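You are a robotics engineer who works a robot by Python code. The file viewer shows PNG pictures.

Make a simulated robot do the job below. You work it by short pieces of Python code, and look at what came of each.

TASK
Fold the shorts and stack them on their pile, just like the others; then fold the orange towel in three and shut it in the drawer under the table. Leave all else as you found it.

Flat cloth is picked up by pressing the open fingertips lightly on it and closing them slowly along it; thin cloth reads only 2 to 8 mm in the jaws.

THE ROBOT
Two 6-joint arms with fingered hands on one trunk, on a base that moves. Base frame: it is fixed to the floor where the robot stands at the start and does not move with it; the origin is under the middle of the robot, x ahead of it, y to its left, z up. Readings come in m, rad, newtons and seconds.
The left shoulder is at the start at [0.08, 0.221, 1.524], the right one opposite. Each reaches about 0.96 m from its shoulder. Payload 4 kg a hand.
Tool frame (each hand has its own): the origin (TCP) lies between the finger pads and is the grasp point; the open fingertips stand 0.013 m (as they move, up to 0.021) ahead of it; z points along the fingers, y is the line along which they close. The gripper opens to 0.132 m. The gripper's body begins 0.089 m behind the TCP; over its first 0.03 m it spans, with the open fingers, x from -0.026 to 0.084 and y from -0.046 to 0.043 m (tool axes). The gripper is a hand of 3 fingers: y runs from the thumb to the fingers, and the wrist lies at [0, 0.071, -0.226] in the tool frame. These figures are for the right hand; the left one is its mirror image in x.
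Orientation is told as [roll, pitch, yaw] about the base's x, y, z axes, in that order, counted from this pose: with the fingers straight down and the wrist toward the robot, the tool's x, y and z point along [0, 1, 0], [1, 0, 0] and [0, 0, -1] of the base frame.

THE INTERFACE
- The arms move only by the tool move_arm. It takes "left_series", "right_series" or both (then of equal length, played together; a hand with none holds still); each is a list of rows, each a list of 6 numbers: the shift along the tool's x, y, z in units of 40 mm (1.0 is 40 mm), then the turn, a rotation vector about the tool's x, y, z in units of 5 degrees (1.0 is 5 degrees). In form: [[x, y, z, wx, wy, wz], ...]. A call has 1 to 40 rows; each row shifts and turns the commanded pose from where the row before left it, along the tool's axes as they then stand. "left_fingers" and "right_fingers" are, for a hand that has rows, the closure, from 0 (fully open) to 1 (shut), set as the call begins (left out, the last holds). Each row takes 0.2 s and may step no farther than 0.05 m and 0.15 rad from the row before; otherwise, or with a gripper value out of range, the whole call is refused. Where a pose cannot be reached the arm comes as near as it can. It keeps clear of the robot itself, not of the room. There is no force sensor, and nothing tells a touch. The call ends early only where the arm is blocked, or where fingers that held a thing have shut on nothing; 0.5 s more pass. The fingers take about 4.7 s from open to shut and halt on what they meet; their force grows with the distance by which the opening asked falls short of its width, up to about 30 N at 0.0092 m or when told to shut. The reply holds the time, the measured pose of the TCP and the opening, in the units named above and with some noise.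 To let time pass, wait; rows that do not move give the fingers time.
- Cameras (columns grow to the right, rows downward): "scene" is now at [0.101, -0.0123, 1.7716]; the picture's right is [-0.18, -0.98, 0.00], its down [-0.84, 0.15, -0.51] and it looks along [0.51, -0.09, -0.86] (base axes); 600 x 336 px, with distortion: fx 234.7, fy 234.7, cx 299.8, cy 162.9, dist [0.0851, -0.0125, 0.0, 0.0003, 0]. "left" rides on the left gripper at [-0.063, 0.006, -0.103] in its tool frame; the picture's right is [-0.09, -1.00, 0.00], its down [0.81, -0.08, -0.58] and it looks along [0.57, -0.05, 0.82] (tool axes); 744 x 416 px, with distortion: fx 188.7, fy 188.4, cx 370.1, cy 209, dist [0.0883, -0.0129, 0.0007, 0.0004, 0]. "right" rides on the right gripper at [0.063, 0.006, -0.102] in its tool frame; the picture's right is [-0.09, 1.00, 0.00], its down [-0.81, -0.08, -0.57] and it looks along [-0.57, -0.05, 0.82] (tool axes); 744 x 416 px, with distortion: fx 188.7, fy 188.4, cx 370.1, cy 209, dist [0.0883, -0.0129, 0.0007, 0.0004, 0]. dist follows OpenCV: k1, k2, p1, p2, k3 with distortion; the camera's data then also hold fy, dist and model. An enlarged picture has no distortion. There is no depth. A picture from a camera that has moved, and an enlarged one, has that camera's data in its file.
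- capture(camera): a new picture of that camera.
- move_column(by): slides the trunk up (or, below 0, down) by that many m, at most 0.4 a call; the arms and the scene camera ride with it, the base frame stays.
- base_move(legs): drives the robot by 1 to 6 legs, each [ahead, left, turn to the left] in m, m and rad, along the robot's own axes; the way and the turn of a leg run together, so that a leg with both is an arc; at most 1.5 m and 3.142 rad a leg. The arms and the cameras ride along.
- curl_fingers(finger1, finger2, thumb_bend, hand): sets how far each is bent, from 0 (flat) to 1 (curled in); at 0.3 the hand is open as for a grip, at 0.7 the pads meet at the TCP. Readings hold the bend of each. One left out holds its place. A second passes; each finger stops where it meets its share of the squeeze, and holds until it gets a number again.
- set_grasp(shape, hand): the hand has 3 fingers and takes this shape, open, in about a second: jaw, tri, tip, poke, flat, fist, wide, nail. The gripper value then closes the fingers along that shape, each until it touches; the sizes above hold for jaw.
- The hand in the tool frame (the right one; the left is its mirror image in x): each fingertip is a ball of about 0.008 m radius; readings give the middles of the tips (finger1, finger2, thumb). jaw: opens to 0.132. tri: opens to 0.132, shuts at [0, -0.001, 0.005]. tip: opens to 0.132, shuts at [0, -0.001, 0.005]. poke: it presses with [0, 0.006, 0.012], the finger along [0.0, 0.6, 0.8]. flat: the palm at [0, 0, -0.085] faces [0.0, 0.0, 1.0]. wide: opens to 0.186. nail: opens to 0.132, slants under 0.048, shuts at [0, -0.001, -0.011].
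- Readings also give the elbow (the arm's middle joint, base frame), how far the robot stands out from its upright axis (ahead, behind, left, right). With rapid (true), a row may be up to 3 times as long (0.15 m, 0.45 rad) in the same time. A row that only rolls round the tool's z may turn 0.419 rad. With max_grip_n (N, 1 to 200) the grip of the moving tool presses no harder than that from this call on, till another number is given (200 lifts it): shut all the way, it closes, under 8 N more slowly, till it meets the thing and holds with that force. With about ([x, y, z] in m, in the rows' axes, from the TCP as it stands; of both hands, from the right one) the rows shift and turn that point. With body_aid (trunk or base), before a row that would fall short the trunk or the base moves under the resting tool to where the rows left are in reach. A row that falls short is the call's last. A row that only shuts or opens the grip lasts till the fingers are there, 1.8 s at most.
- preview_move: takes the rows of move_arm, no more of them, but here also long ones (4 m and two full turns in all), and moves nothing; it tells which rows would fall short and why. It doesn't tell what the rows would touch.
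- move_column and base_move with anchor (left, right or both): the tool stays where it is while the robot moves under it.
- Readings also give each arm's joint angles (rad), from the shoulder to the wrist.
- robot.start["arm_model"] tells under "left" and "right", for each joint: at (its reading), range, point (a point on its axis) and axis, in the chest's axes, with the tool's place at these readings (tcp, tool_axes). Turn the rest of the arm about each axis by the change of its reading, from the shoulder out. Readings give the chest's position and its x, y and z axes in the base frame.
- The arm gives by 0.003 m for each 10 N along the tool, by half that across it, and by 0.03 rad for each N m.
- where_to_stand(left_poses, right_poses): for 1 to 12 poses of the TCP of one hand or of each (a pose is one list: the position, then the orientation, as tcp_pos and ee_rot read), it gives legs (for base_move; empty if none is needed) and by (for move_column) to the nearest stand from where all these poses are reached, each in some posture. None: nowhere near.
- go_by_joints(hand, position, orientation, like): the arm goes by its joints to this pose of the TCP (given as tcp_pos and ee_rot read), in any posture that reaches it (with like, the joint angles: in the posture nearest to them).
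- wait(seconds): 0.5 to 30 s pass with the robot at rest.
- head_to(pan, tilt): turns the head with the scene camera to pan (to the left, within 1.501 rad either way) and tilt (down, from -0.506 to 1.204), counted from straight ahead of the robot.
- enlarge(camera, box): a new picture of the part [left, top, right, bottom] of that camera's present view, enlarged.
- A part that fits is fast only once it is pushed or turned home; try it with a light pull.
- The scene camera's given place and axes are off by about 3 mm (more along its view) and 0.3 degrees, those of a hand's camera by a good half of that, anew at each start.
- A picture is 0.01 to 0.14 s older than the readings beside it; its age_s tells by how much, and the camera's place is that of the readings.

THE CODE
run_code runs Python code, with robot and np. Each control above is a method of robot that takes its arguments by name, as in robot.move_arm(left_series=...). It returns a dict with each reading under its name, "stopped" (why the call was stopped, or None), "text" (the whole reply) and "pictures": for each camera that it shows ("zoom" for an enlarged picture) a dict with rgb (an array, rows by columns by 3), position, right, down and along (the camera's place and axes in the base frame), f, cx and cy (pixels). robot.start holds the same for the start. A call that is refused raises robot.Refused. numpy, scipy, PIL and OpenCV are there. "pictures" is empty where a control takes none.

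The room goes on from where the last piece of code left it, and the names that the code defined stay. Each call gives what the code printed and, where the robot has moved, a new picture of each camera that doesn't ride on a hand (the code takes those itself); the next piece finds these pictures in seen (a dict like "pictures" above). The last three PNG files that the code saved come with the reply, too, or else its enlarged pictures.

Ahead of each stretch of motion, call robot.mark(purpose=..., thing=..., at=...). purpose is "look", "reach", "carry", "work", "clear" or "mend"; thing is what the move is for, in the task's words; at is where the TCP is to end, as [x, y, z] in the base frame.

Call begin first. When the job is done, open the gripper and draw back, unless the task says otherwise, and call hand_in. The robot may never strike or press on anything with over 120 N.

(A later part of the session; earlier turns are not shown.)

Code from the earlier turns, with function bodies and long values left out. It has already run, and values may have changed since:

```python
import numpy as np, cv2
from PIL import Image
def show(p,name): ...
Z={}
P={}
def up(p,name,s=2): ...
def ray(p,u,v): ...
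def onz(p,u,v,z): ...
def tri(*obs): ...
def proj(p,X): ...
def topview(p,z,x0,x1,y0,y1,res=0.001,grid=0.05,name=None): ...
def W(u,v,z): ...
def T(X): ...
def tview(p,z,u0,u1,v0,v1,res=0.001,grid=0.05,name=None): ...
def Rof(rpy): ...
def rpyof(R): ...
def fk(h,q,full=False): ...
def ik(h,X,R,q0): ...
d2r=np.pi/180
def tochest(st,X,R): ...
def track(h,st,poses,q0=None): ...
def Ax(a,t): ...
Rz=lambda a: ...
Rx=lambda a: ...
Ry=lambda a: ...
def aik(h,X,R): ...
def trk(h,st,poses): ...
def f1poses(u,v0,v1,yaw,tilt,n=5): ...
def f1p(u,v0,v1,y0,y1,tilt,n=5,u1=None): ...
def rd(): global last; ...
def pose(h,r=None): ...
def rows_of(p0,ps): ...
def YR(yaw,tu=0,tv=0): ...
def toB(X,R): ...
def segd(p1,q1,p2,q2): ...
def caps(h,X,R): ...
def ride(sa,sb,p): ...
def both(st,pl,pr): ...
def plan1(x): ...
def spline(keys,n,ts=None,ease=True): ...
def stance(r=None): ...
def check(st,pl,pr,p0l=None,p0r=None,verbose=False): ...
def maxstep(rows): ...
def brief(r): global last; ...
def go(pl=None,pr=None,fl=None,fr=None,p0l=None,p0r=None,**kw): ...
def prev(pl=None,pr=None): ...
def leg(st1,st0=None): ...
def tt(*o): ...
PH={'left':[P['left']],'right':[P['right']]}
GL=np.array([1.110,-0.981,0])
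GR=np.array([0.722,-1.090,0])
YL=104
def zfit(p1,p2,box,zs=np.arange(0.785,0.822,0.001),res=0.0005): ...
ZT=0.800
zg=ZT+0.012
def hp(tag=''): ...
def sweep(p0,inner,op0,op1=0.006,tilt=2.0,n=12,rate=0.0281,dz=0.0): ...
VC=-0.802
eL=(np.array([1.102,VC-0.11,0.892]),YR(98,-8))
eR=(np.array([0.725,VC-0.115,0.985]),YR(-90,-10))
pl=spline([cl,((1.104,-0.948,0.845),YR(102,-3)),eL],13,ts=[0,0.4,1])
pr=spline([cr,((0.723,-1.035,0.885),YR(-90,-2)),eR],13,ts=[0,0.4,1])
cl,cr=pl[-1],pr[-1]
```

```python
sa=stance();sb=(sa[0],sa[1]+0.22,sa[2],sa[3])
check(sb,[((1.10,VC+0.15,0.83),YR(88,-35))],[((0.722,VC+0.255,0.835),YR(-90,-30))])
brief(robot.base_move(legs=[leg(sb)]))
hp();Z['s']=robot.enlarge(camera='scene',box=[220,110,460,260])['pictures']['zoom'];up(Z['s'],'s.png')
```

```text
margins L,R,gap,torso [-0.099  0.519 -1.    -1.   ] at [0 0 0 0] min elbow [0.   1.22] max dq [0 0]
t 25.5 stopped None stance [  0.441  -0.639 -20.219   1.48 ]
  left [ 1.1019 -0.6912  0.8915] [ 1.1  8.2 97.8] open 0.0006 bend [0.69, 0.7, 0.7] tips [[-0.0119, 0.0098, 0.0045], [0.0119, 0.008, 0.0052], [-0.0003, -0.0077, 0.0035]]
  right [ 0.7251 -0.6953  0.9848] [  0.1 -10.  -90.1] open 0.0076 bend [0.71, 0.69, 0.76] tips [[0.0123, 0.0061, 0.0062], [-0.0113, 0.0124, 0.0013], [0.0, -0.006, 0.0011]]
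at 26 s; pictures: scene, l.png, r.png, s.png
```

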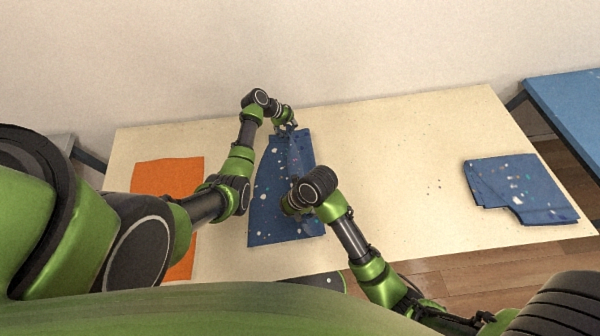

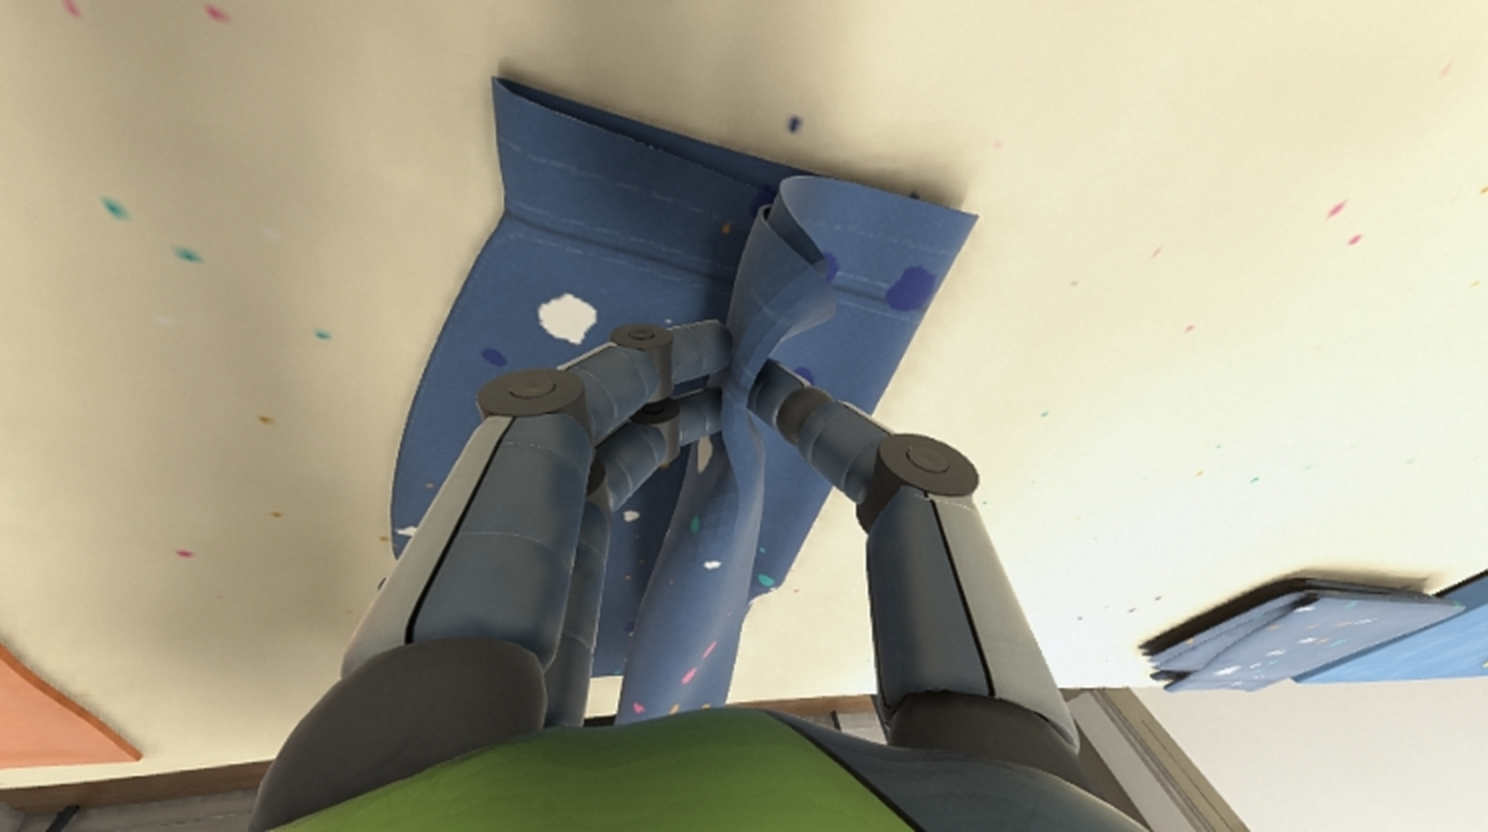

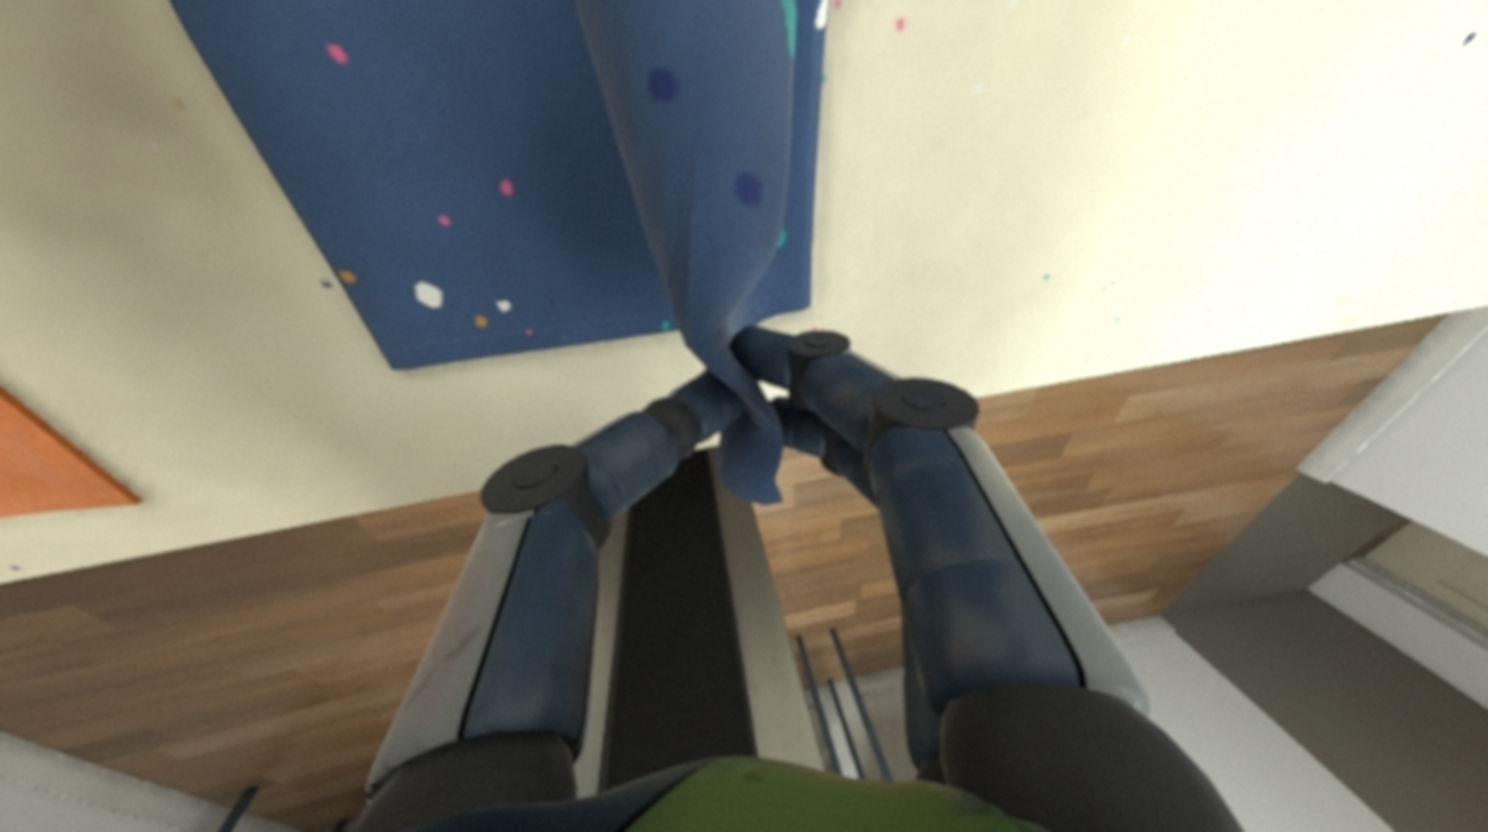

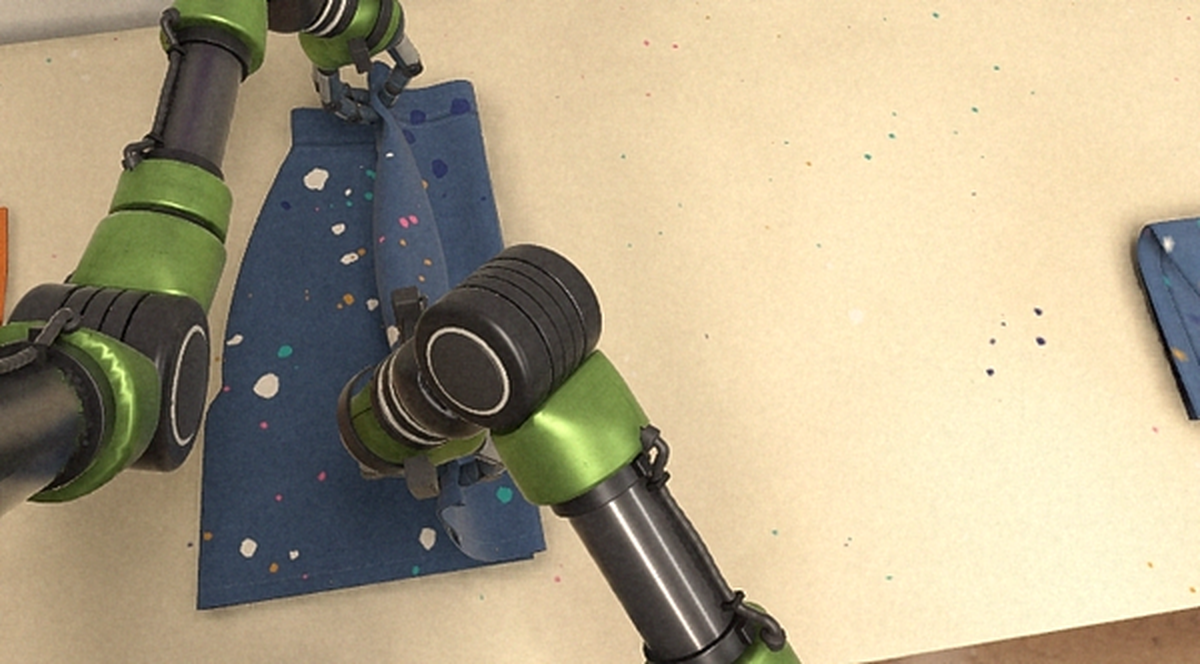

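```python
a=tview(P['left'],ZT+0.005,0.9,1.22,-0.87,-0.47,res=0.0006)
b=tview(P['right'],ZT+0.005,0.6,0.92,-0.87,-0.42,res=0.0006)
Image.fromarray(np.hstack([a,b])).save('hands.png')
tview(Z['s'],ZT+0.005,0.6,1.25,-0.95,-0.42,res=0.0008,name='s2.png')
for t in (0,-10,-20): check(stance(),[((1.10,VC+0.15,0.83),YR(90,t))],[((0.722,VC+0.255,0.835),YR(-90,t))])
```

```text
margins L,R,gap,torso [0.737 0.785 0.046 0.024] at [0 0 0 0] min elbow [0.92 1.54] max dq [0 0]
margins L,R,gap,torso [0.713 0.703 0.022 0.013] at [0 0 0 0] min elbow [0.89 1.48] max dq [0 0]
margins L,R,gap,torso [0.675 0.6   0.011 0.001] at [0 0 0 0] min elbow [0.79 1.38] max dq [0 0]
at 26 s; pictures: hands.png, s2.png
```

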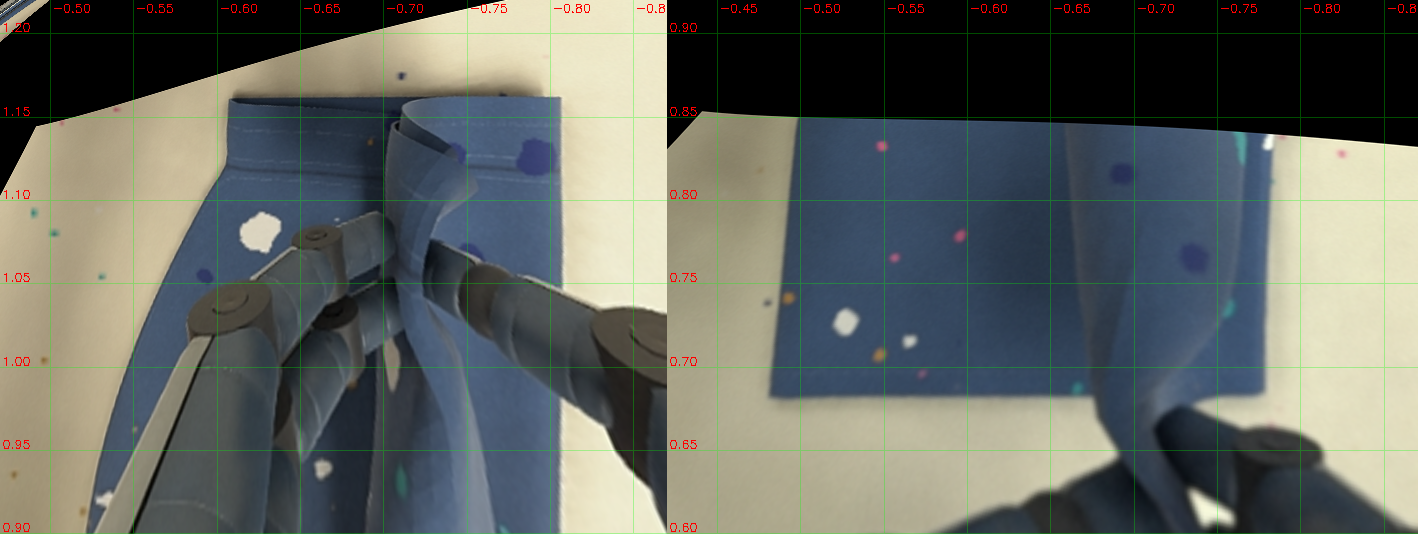

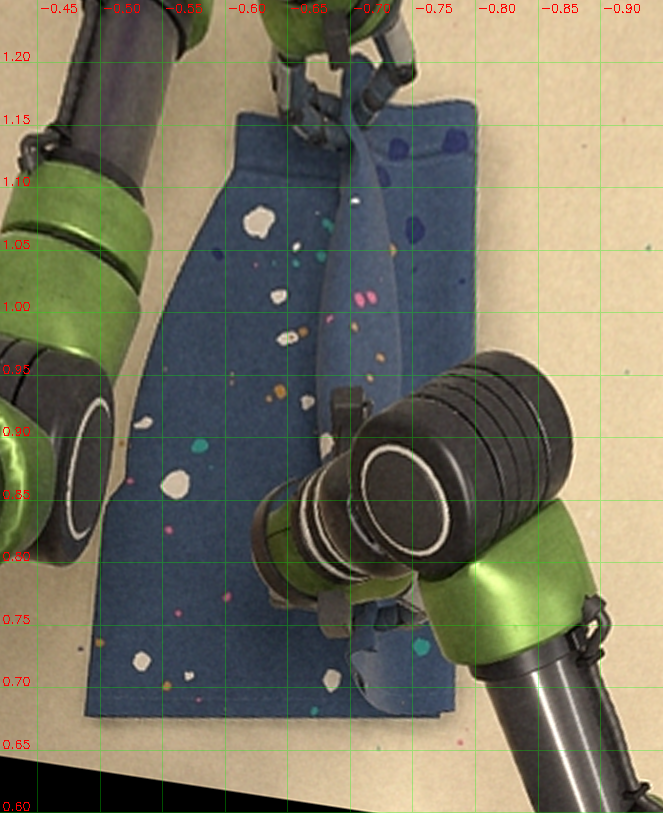

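```python
cl,cr=pose('left'),pose('right')
eL=(np.array([1.104,-0.657,0.828]),YR(86,0));eR=(np.array([0.722,-0.545,0.828]),YR(-90,0))
pl=spline([cl,((1.103,-0.670,0.862),YR(91,-8)),eL],13,ts=[0,0.5,1]);pr=spline([cr,((0.723,-0.603,0.905),YR(-90,-8)),eR],13,ts=[0,0.5,1])
check(stance(),pl,pr);print([round(float(np.linalg.norm(np.array(a[0])-b[0])),3) for a,b in zip(pl,pr)]);prev(pl,pr)
go(pl,pr,p0l=cl,p0r=cr);cl,cr=pl[-1],pr[-1]
hp();Z['s']=robot.enlarge(camera='scene',box=[180,110,420,260])['pictures']['zoom'];up(Z['s'],'s.png')
```

```text
margins L,R,gap,torso [0.685 0.283 0.031 0.023] at [ 6  0  6 12] min elbow [0.85 1.51] max dq [0.04 0.06]
[0.388, 0.387, 0.386, 0.386, 0.387, 0.388, 0.389, 0.39, 0.392, 0.394, 0.396, 0.397, 0.398]
L step (np.float64(0.007), np.float64(0.033))
R step (np.float64(0.024), np.float64(0.028))
['every row is in reach', 'left fingertips at the last pose, as now bent (base frame): [[1.216, -0.435, 0.823], [1.192, -0.44, 0.823], [1.206, -0.454, 0.824]]']
t 29.1 stopped None stance [  0.441  -0.641 -20.231   1.48 ]
  left [ 1.1037 -0.6579  0.828 ] [ 0.1 -0.2 86. ] open 0.0006 bend [0.69, 0.7, 0.7] tips [[-0.0119, 0.0098, 0.0045], [0.0119, 0.008, 0.0052], [-0.0003, -0.0077, 0.0035]]
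  right [ 0.7227 -0.5459  0.8281] [  0.    0.  -89.9] open 0.0076 bend [0.71, 0.69, 0.76] tips [[0.0123, 0.0061, 0.0062], [-0.0113, 0.0124, 0.0013], [0.0, -0.006, 0.0011]]
at 29 s; pictures: scene, l.png, r.png, s.png
```

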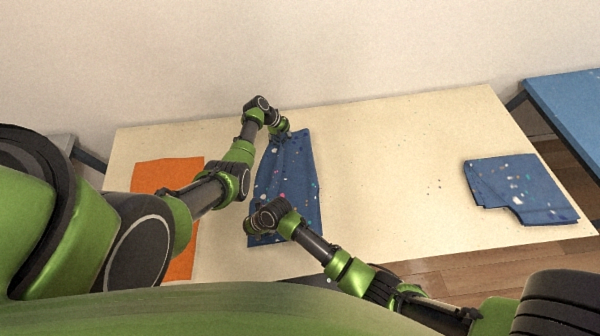

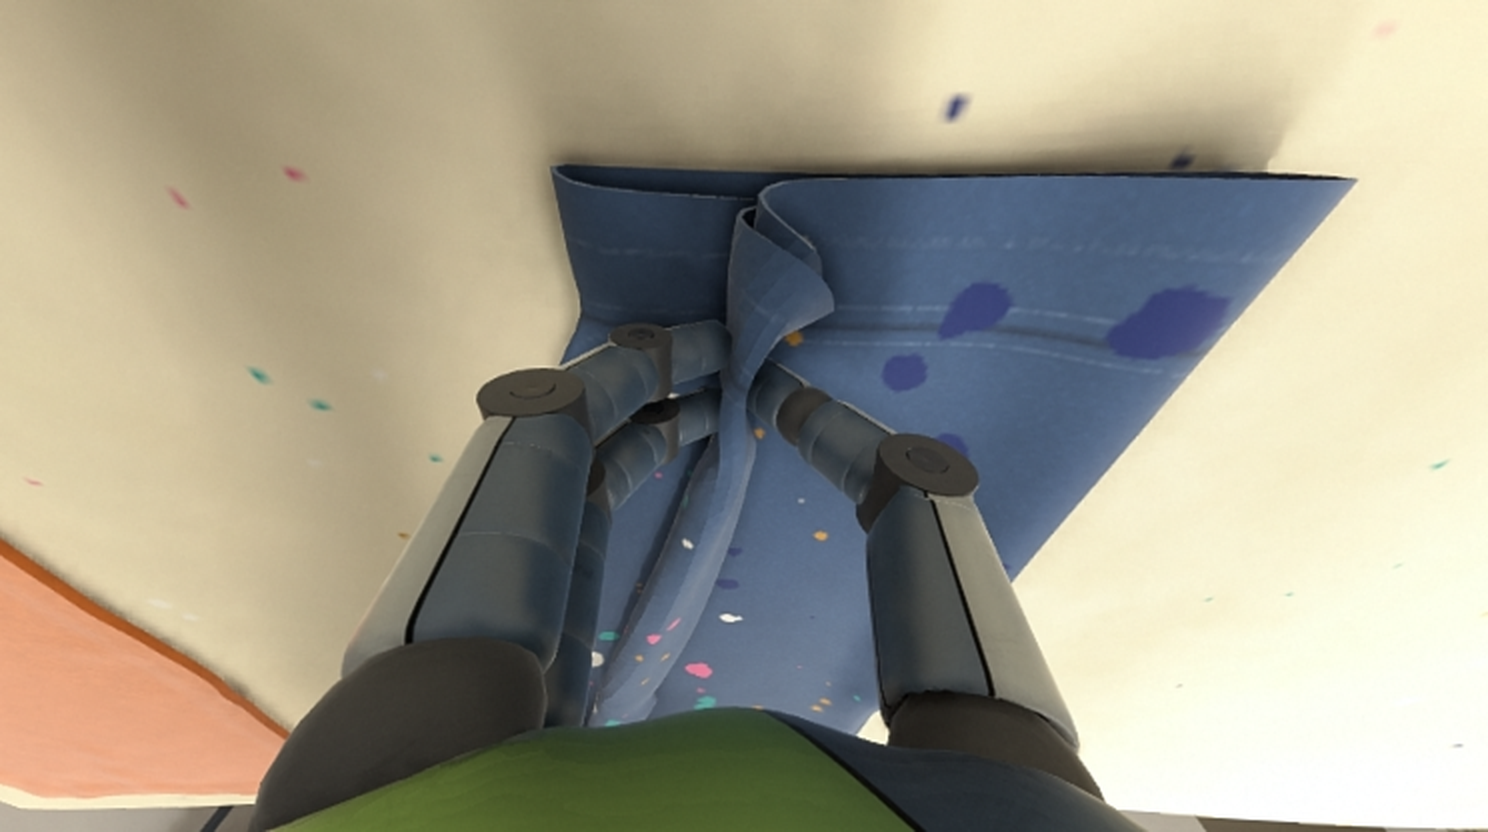

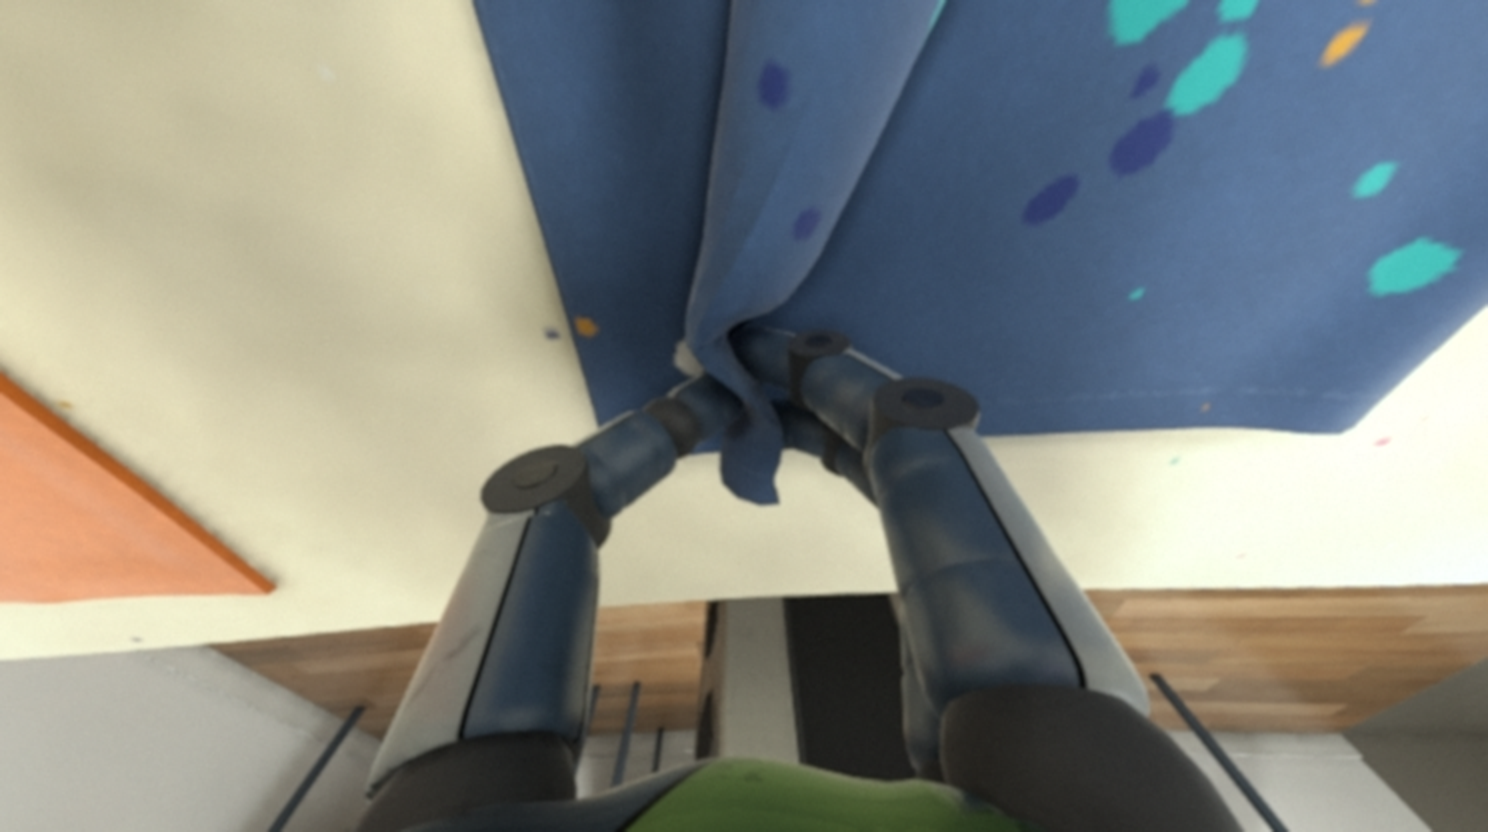

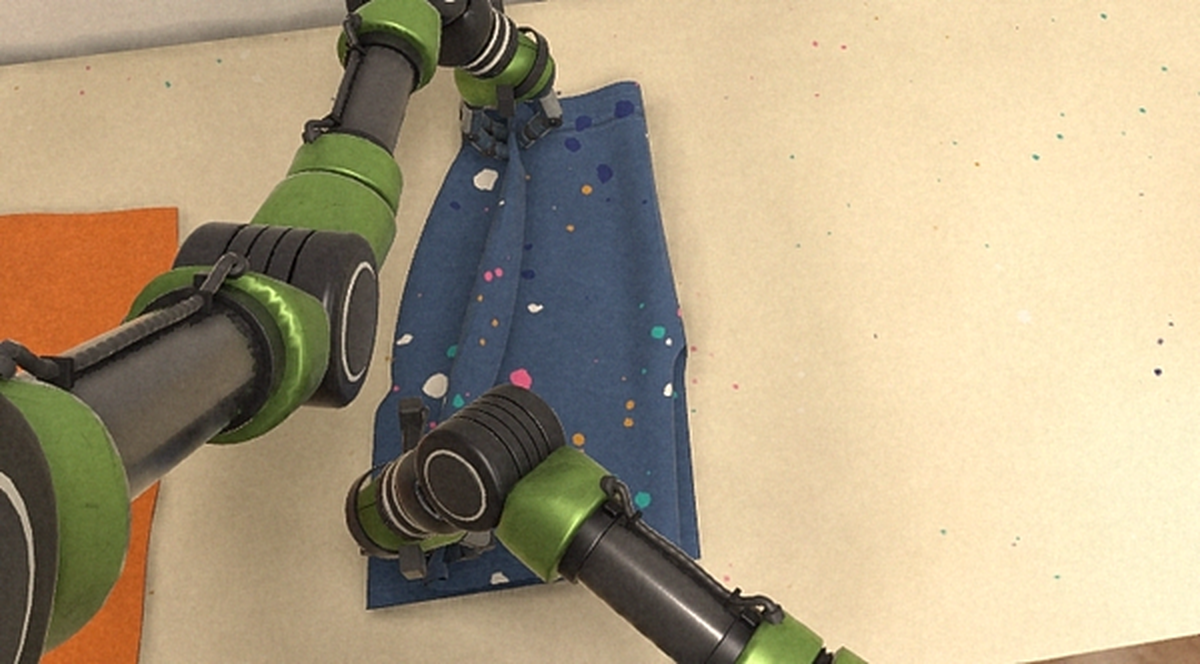

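```python
def release(p0,outer,op1,tilt=8,n=10,rate=0.0281,shift=0.0,dz=0.0):
    """outer side (+1 fingers, -1 thumb) keeps its place (plus shift toward the other side); the other side opens away and rises"""
    X,R=p0;h0=0.009;Po=X+R@[0,outer*h0,0];out=[]
    dirn=R@[0,-outer,0];dirn[2]=0;dirn/=np.linalg.norm(dirn)
    for i in range(1,n+1):
        h=min(0.002+rate*0.2*i,op1)/2+0.008
        Ri=R@Rx(outer*tilt*d2r*i/n)
        out.append((Po-Ri@[0,outer*h,0]+dirn*shift*i/n+[0,0,dz*i/n],Ri))
    return out
pl=release(cl,-1,0.057,dz=-0.002);pr=release(cr,+1,0.057,dz=-0.002)
print(pl[-1][0],pl[-1][1]@[0,1,0],pr[-1][0],pr[-1][1]@[0,-1,0]);check(stance(),pl,pr)
robot.mark(purpose='clear',thing='shorts',at=[float(a) for a in W(*pr[-1][0])])
go(pl,pr,0.57,0.57,p0l=cl,p0r=cr);cl,cr=pl[-1],pr[-1]
hp();Z['s']=robot.enlarge(camera='scene',box=[180,110,420,260])['pictures']['zoom'];up(Z['s'],'s.png')
```

```text
[ 1.1059 -0.6299  0.8311] [0.0691 0.9879 0.1392] [ 0.722  -0.5179  0.8311] [-0.      0.9903  0.1392]
margins L,R,gap,torso [0.688 0.778 0.056 0.023] at [9 0 0 0] min elbow [0.86 1.48] max dq [0.02 0.02]
t 32.2 stopped None stance [  0.441  -0.641 -20.231   1.48 ]
  left [ 1.1061 -0.6309  0.8312] [-0.2 -7.9 86. ] open 0.0573 bend [0.53, 0.53, 0.53] tips [[-0.0113, 0.036, 0.0049], [0.012, 0.0367, 0.0047], [-0.0002, -0.0375, 0.004]]
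  right [ 0.7218 -0.519   0.8309] [  0.   8. -90.] open 0.057 bend [0.53, 0.53, 0.53] tips [[0.012, 0.0365, 0.0053], [-0.0118, 0.0365, 0.0064], [-0.0002, -0.0379, 0.0036]]
at 32 s; pictures: scene, l.png, r.png, s.png
```

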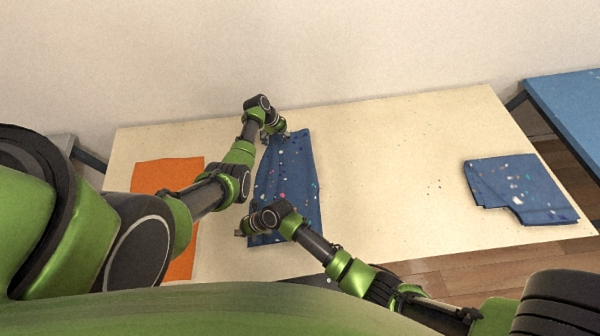

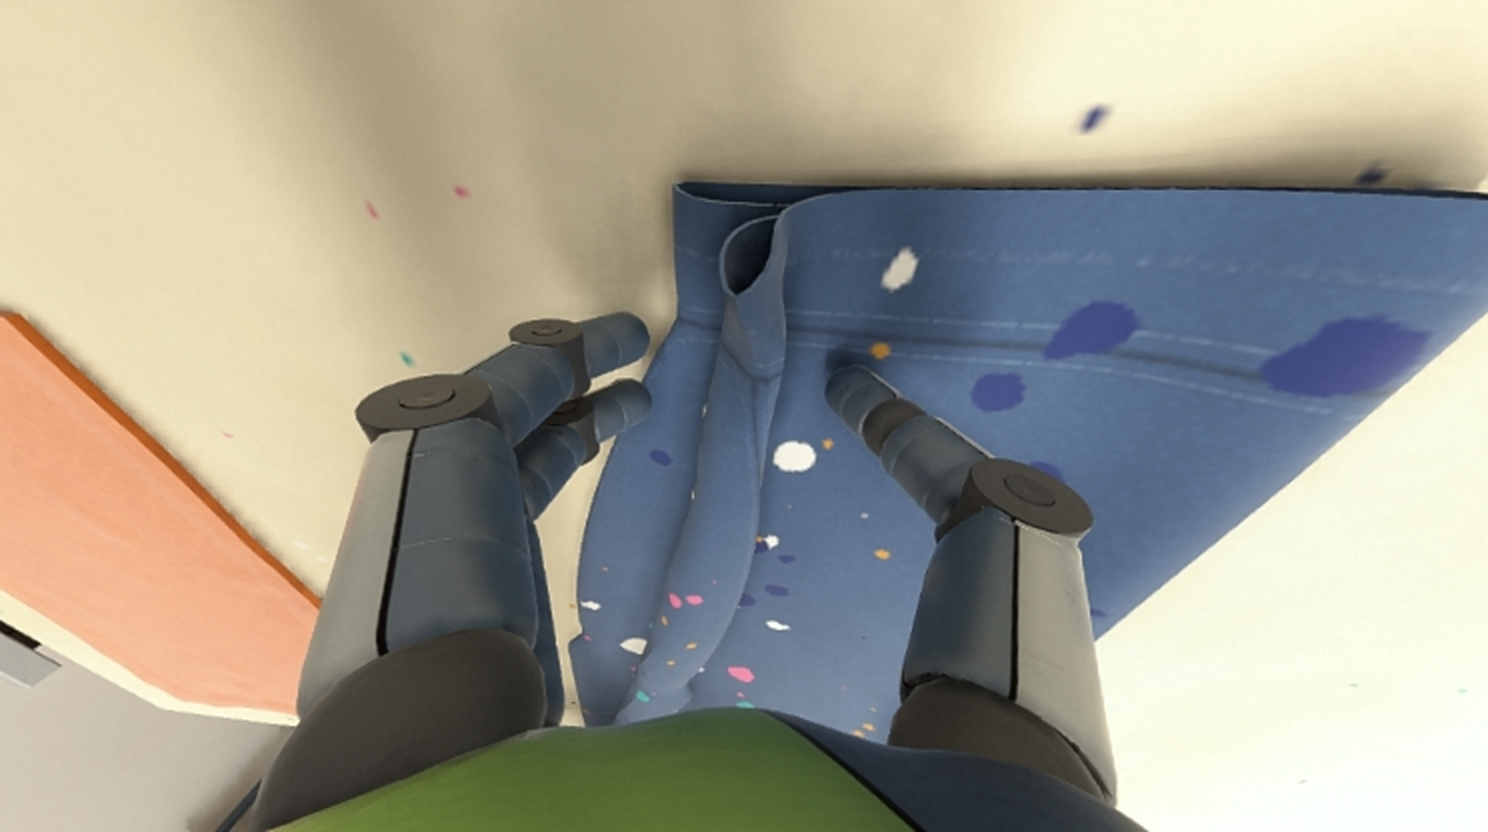

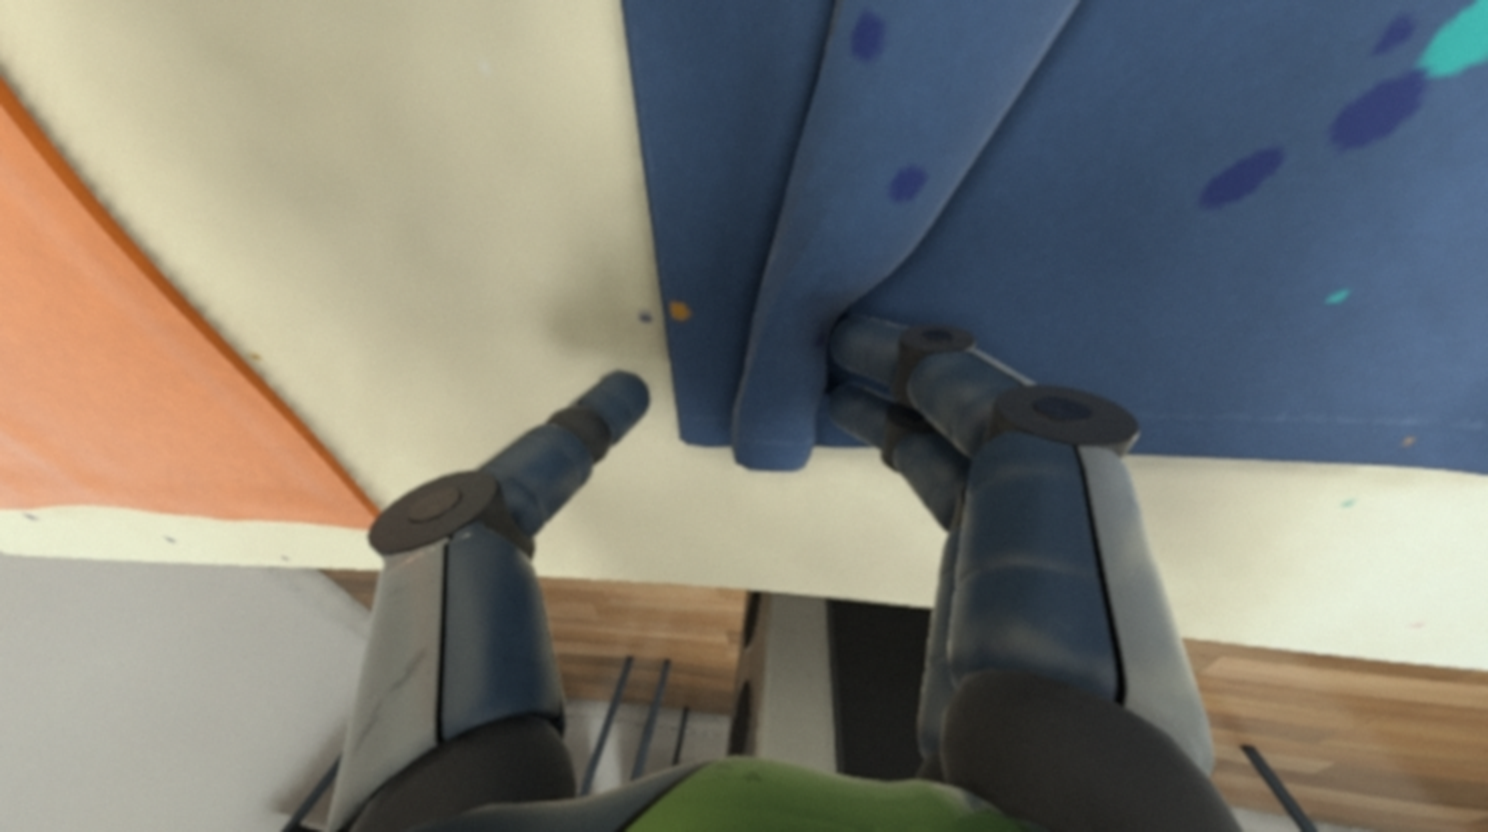

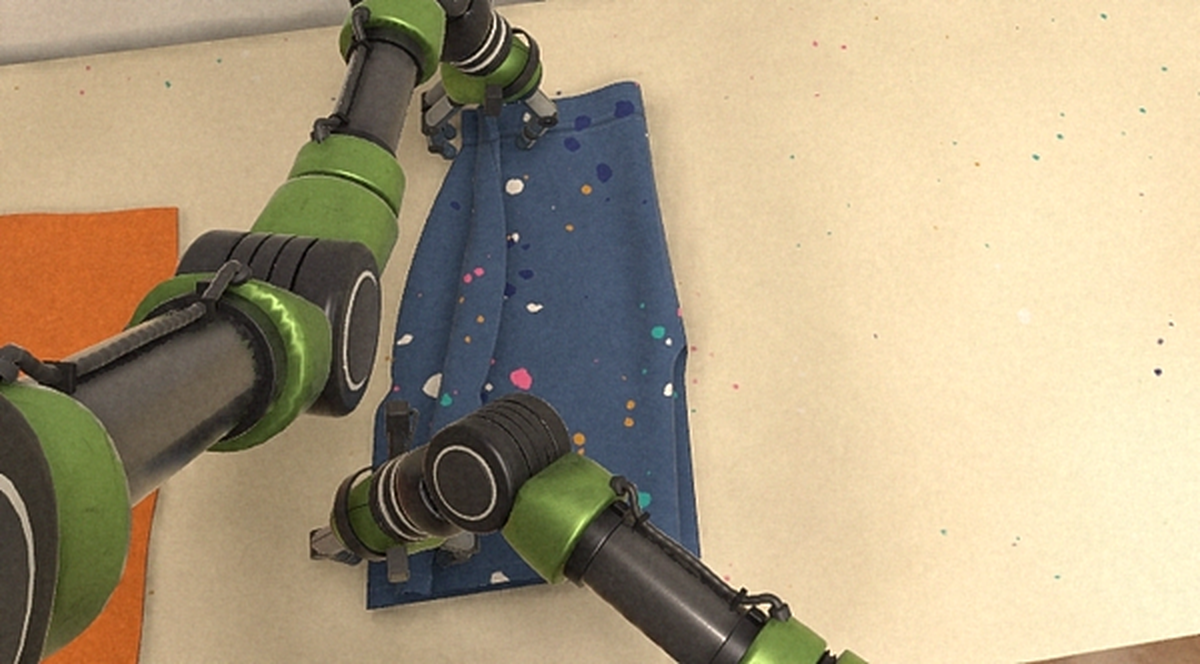

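```python
pl=spline([cl,(cl[0]+[-0.012,0.035,0.0],cl[1]),(cl[0]+[-0.04,0.085,0.003],cl[1])],11);pr=spline([cr,(cr[0]+[0.012,0.035,0],cr[1]),(cr[0]+[0.035,0.07,0.003],cr[1])],11)
check(stance(),pl,pr);prev(pl,pr)
robot.mark(purpose='work',thing='shorts',at=[float(a) for a in W(*pr[-1][0])])
go(pl,pr,p0l=cl,p0r=cr);cl,cr=pl[-1],pr[-1]
hp();Z['s']=robot.enlarge(camera='scene',box=[180,110,420,260])['pictures']['zoom'];up(Z['s'],'s.png')
```

```text
margins L,R,gap,torso [ 0.516  0.722 -0.004  0.014] at [10 10 10 10] min elbow [0.91 1.23] max dq [0.03 0.03]
L step (np.float64(0.011), np.float64(0.004))
R step (np.float64(0.009), np.float64(0.001))
['every row is in reach', 'left fingertips at the last pose, as now bent (base frame): [[1.154, -0.305, 0.835], [1.13, -0.306, 0.835], [1.151, -0.379, 0.825]]']
t 34.8 stopped None stance [  0.441  -0.64  -20.237   1.48 ]
  left [ 1.0657 -0.545   0.8343] [-0.2 -7.8 86.2] open 0.0573 bend [0.53, 0.53, 0.53] tips [[-0.0113, 0.036, 0.0049], [0.012, 0.0367, 0.0047], [-0.0002, -0.0375, 0.004]]
  right [ 0.7569 -0.4489  0.834 ] [ -0.1   8.  -90. ] open 0.0573 bend [0.53, 0.52, 0.53] tips [[0.0121, 0.0364, 0.0048], [-0.0118, 0.0365, 0.0064], [-0.0002, -0.0379, 0.0036]]
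at 35 s; pictures: scene, l.png, r.png, s.png
```

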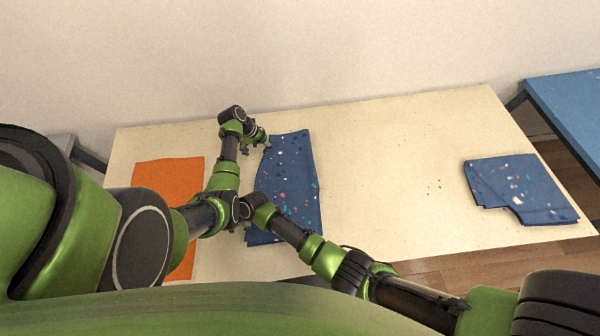

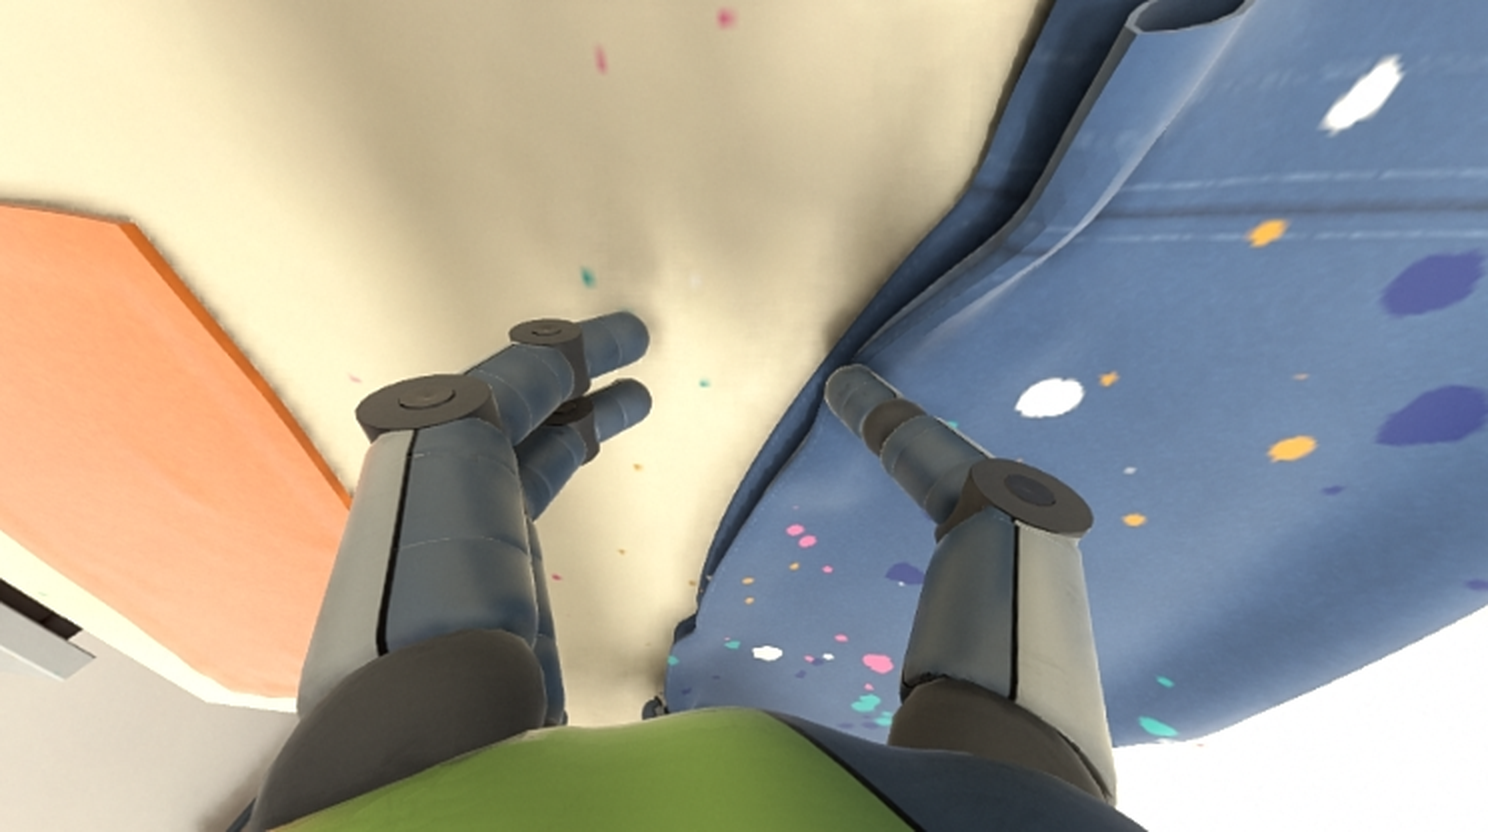

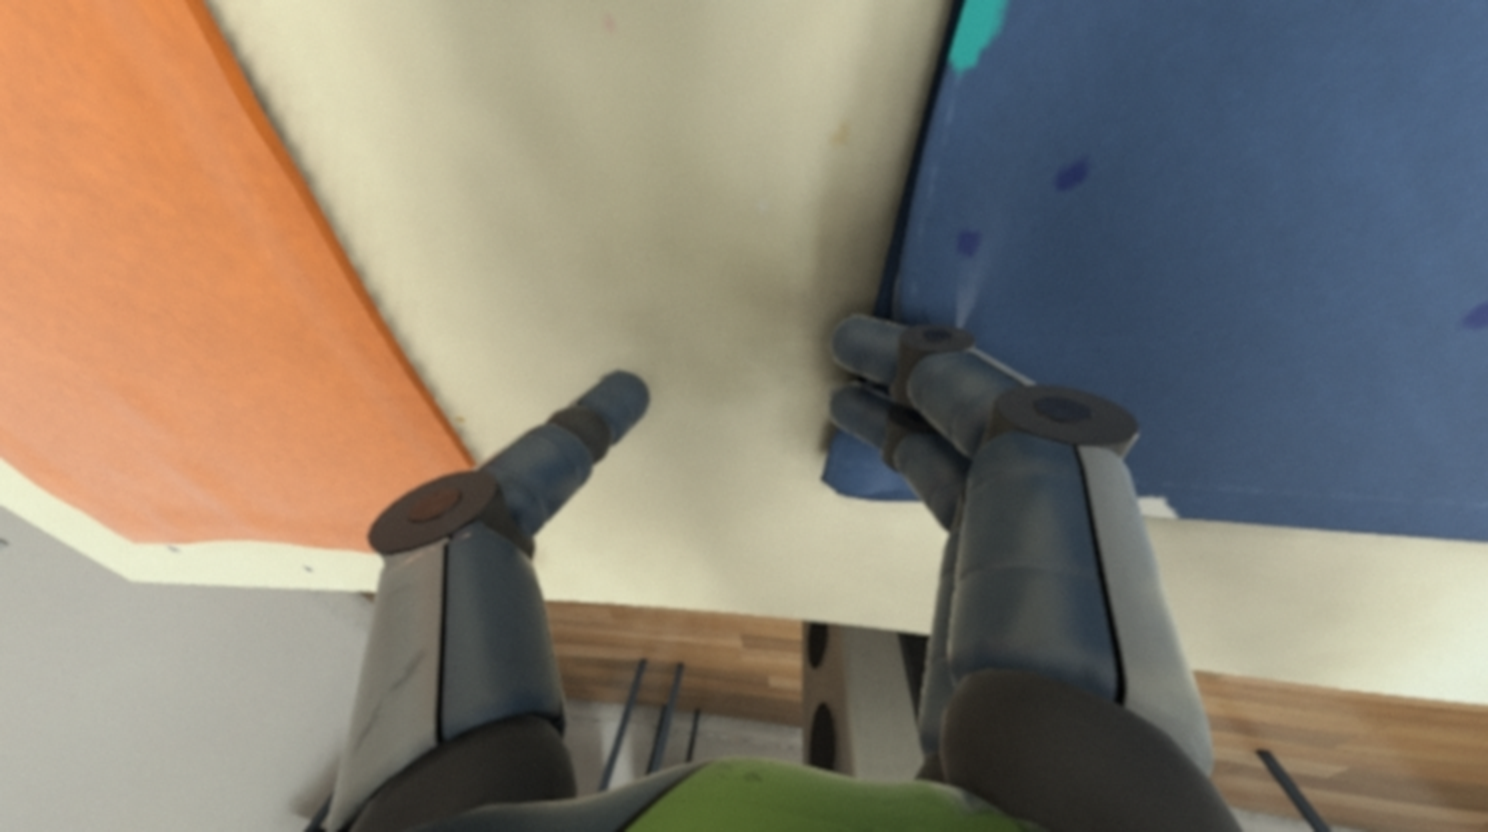

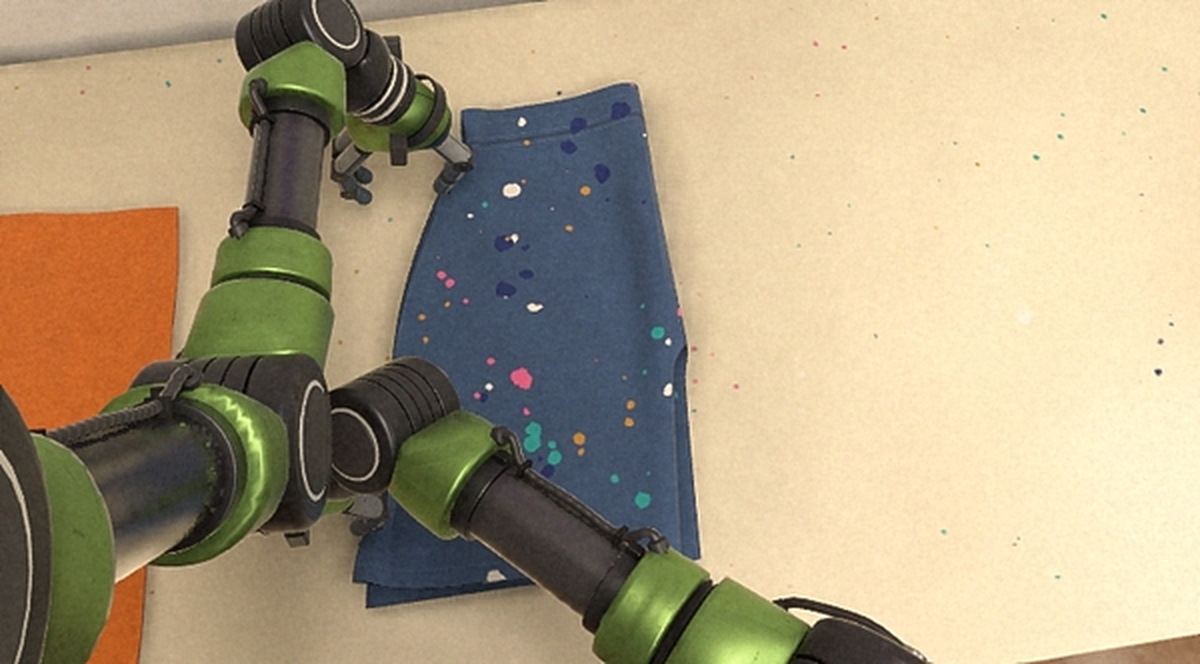

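```python
p2,p3=Z['pile2'],Z['p3']
for n,a,b in [('white far-left',(215,244),(290,148)),('white far',(465,206),(505,149)),('orange',(571,271),(566,229)),('white near',(837,408),(728,407)),('waist near right',(1063,460),(901,493)),('waist near left',(724,559),(568,532)),('top hem corner',(428,511),(355,427)),('2nd hem corner',(371,508),(312,418)),('low hem corner',(347,528),(304,422)),('table spot',(545,516),(468,440)),('table teal',(1151,561),(958,586)),('table corner',(1199,566),(1004,594))]:
    print(n,tt((p2,a[0]/2,a[1]/2),(p3,b[0]/2,b[1]/2)))
tview(p3,0.838,0.52,0.98,-1.78,-1.30,res=0.0006,name='top_p.png')
tview(Z['s'],0.808,0.6,1.25,-0.95,-0.42,res=0.0008,name='s2.png');
```

```text
white far-left (array([ 0.8684, -1.4259,  0.8214]), [0.0001, 0.0001])
white far (array([ 0.8474, -1.557 ,  0.8225]), [0.0001, 0.0001])
orange (array([ 0.7922, -1.5709,  0.8218]), [0.0008, 0.0008])
white near (array([ 0.6746, -1.6137,  0.8222]), [0.0009, 0.0009])
waist near right (array([ 0.6143, -1.6889,  0.8185]), [0.0007, 0.0007])
waist near left (array([ 0.621 , -1.4951,  0.8177]), [0.0005, 0.0005])
top hem corner (array([ 0.6964, -1.405 ,  0.8098]), [0.0007, 0.0007])
2nd hem corner (array([ 0.7058, -1.3814,  0.8107]), [0.0002, 0.0002])
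low hem corner (array([ 0.708 , -1.3836,  0.7956]), [0.0012, 0.0012])
table spot (array([ 0.6831, -1.4754,  0.7948]), [0.0007, 0.0007])
table teal (array([ 0.5635, -1.7142,  0.7941]), [0.0009, 0.0009])
table corner (array([ 0.556 , -1.7425,  0.7883]), [0.0012, 0.0012])
at 35 s; pictures: top_p.png, s2.png
```

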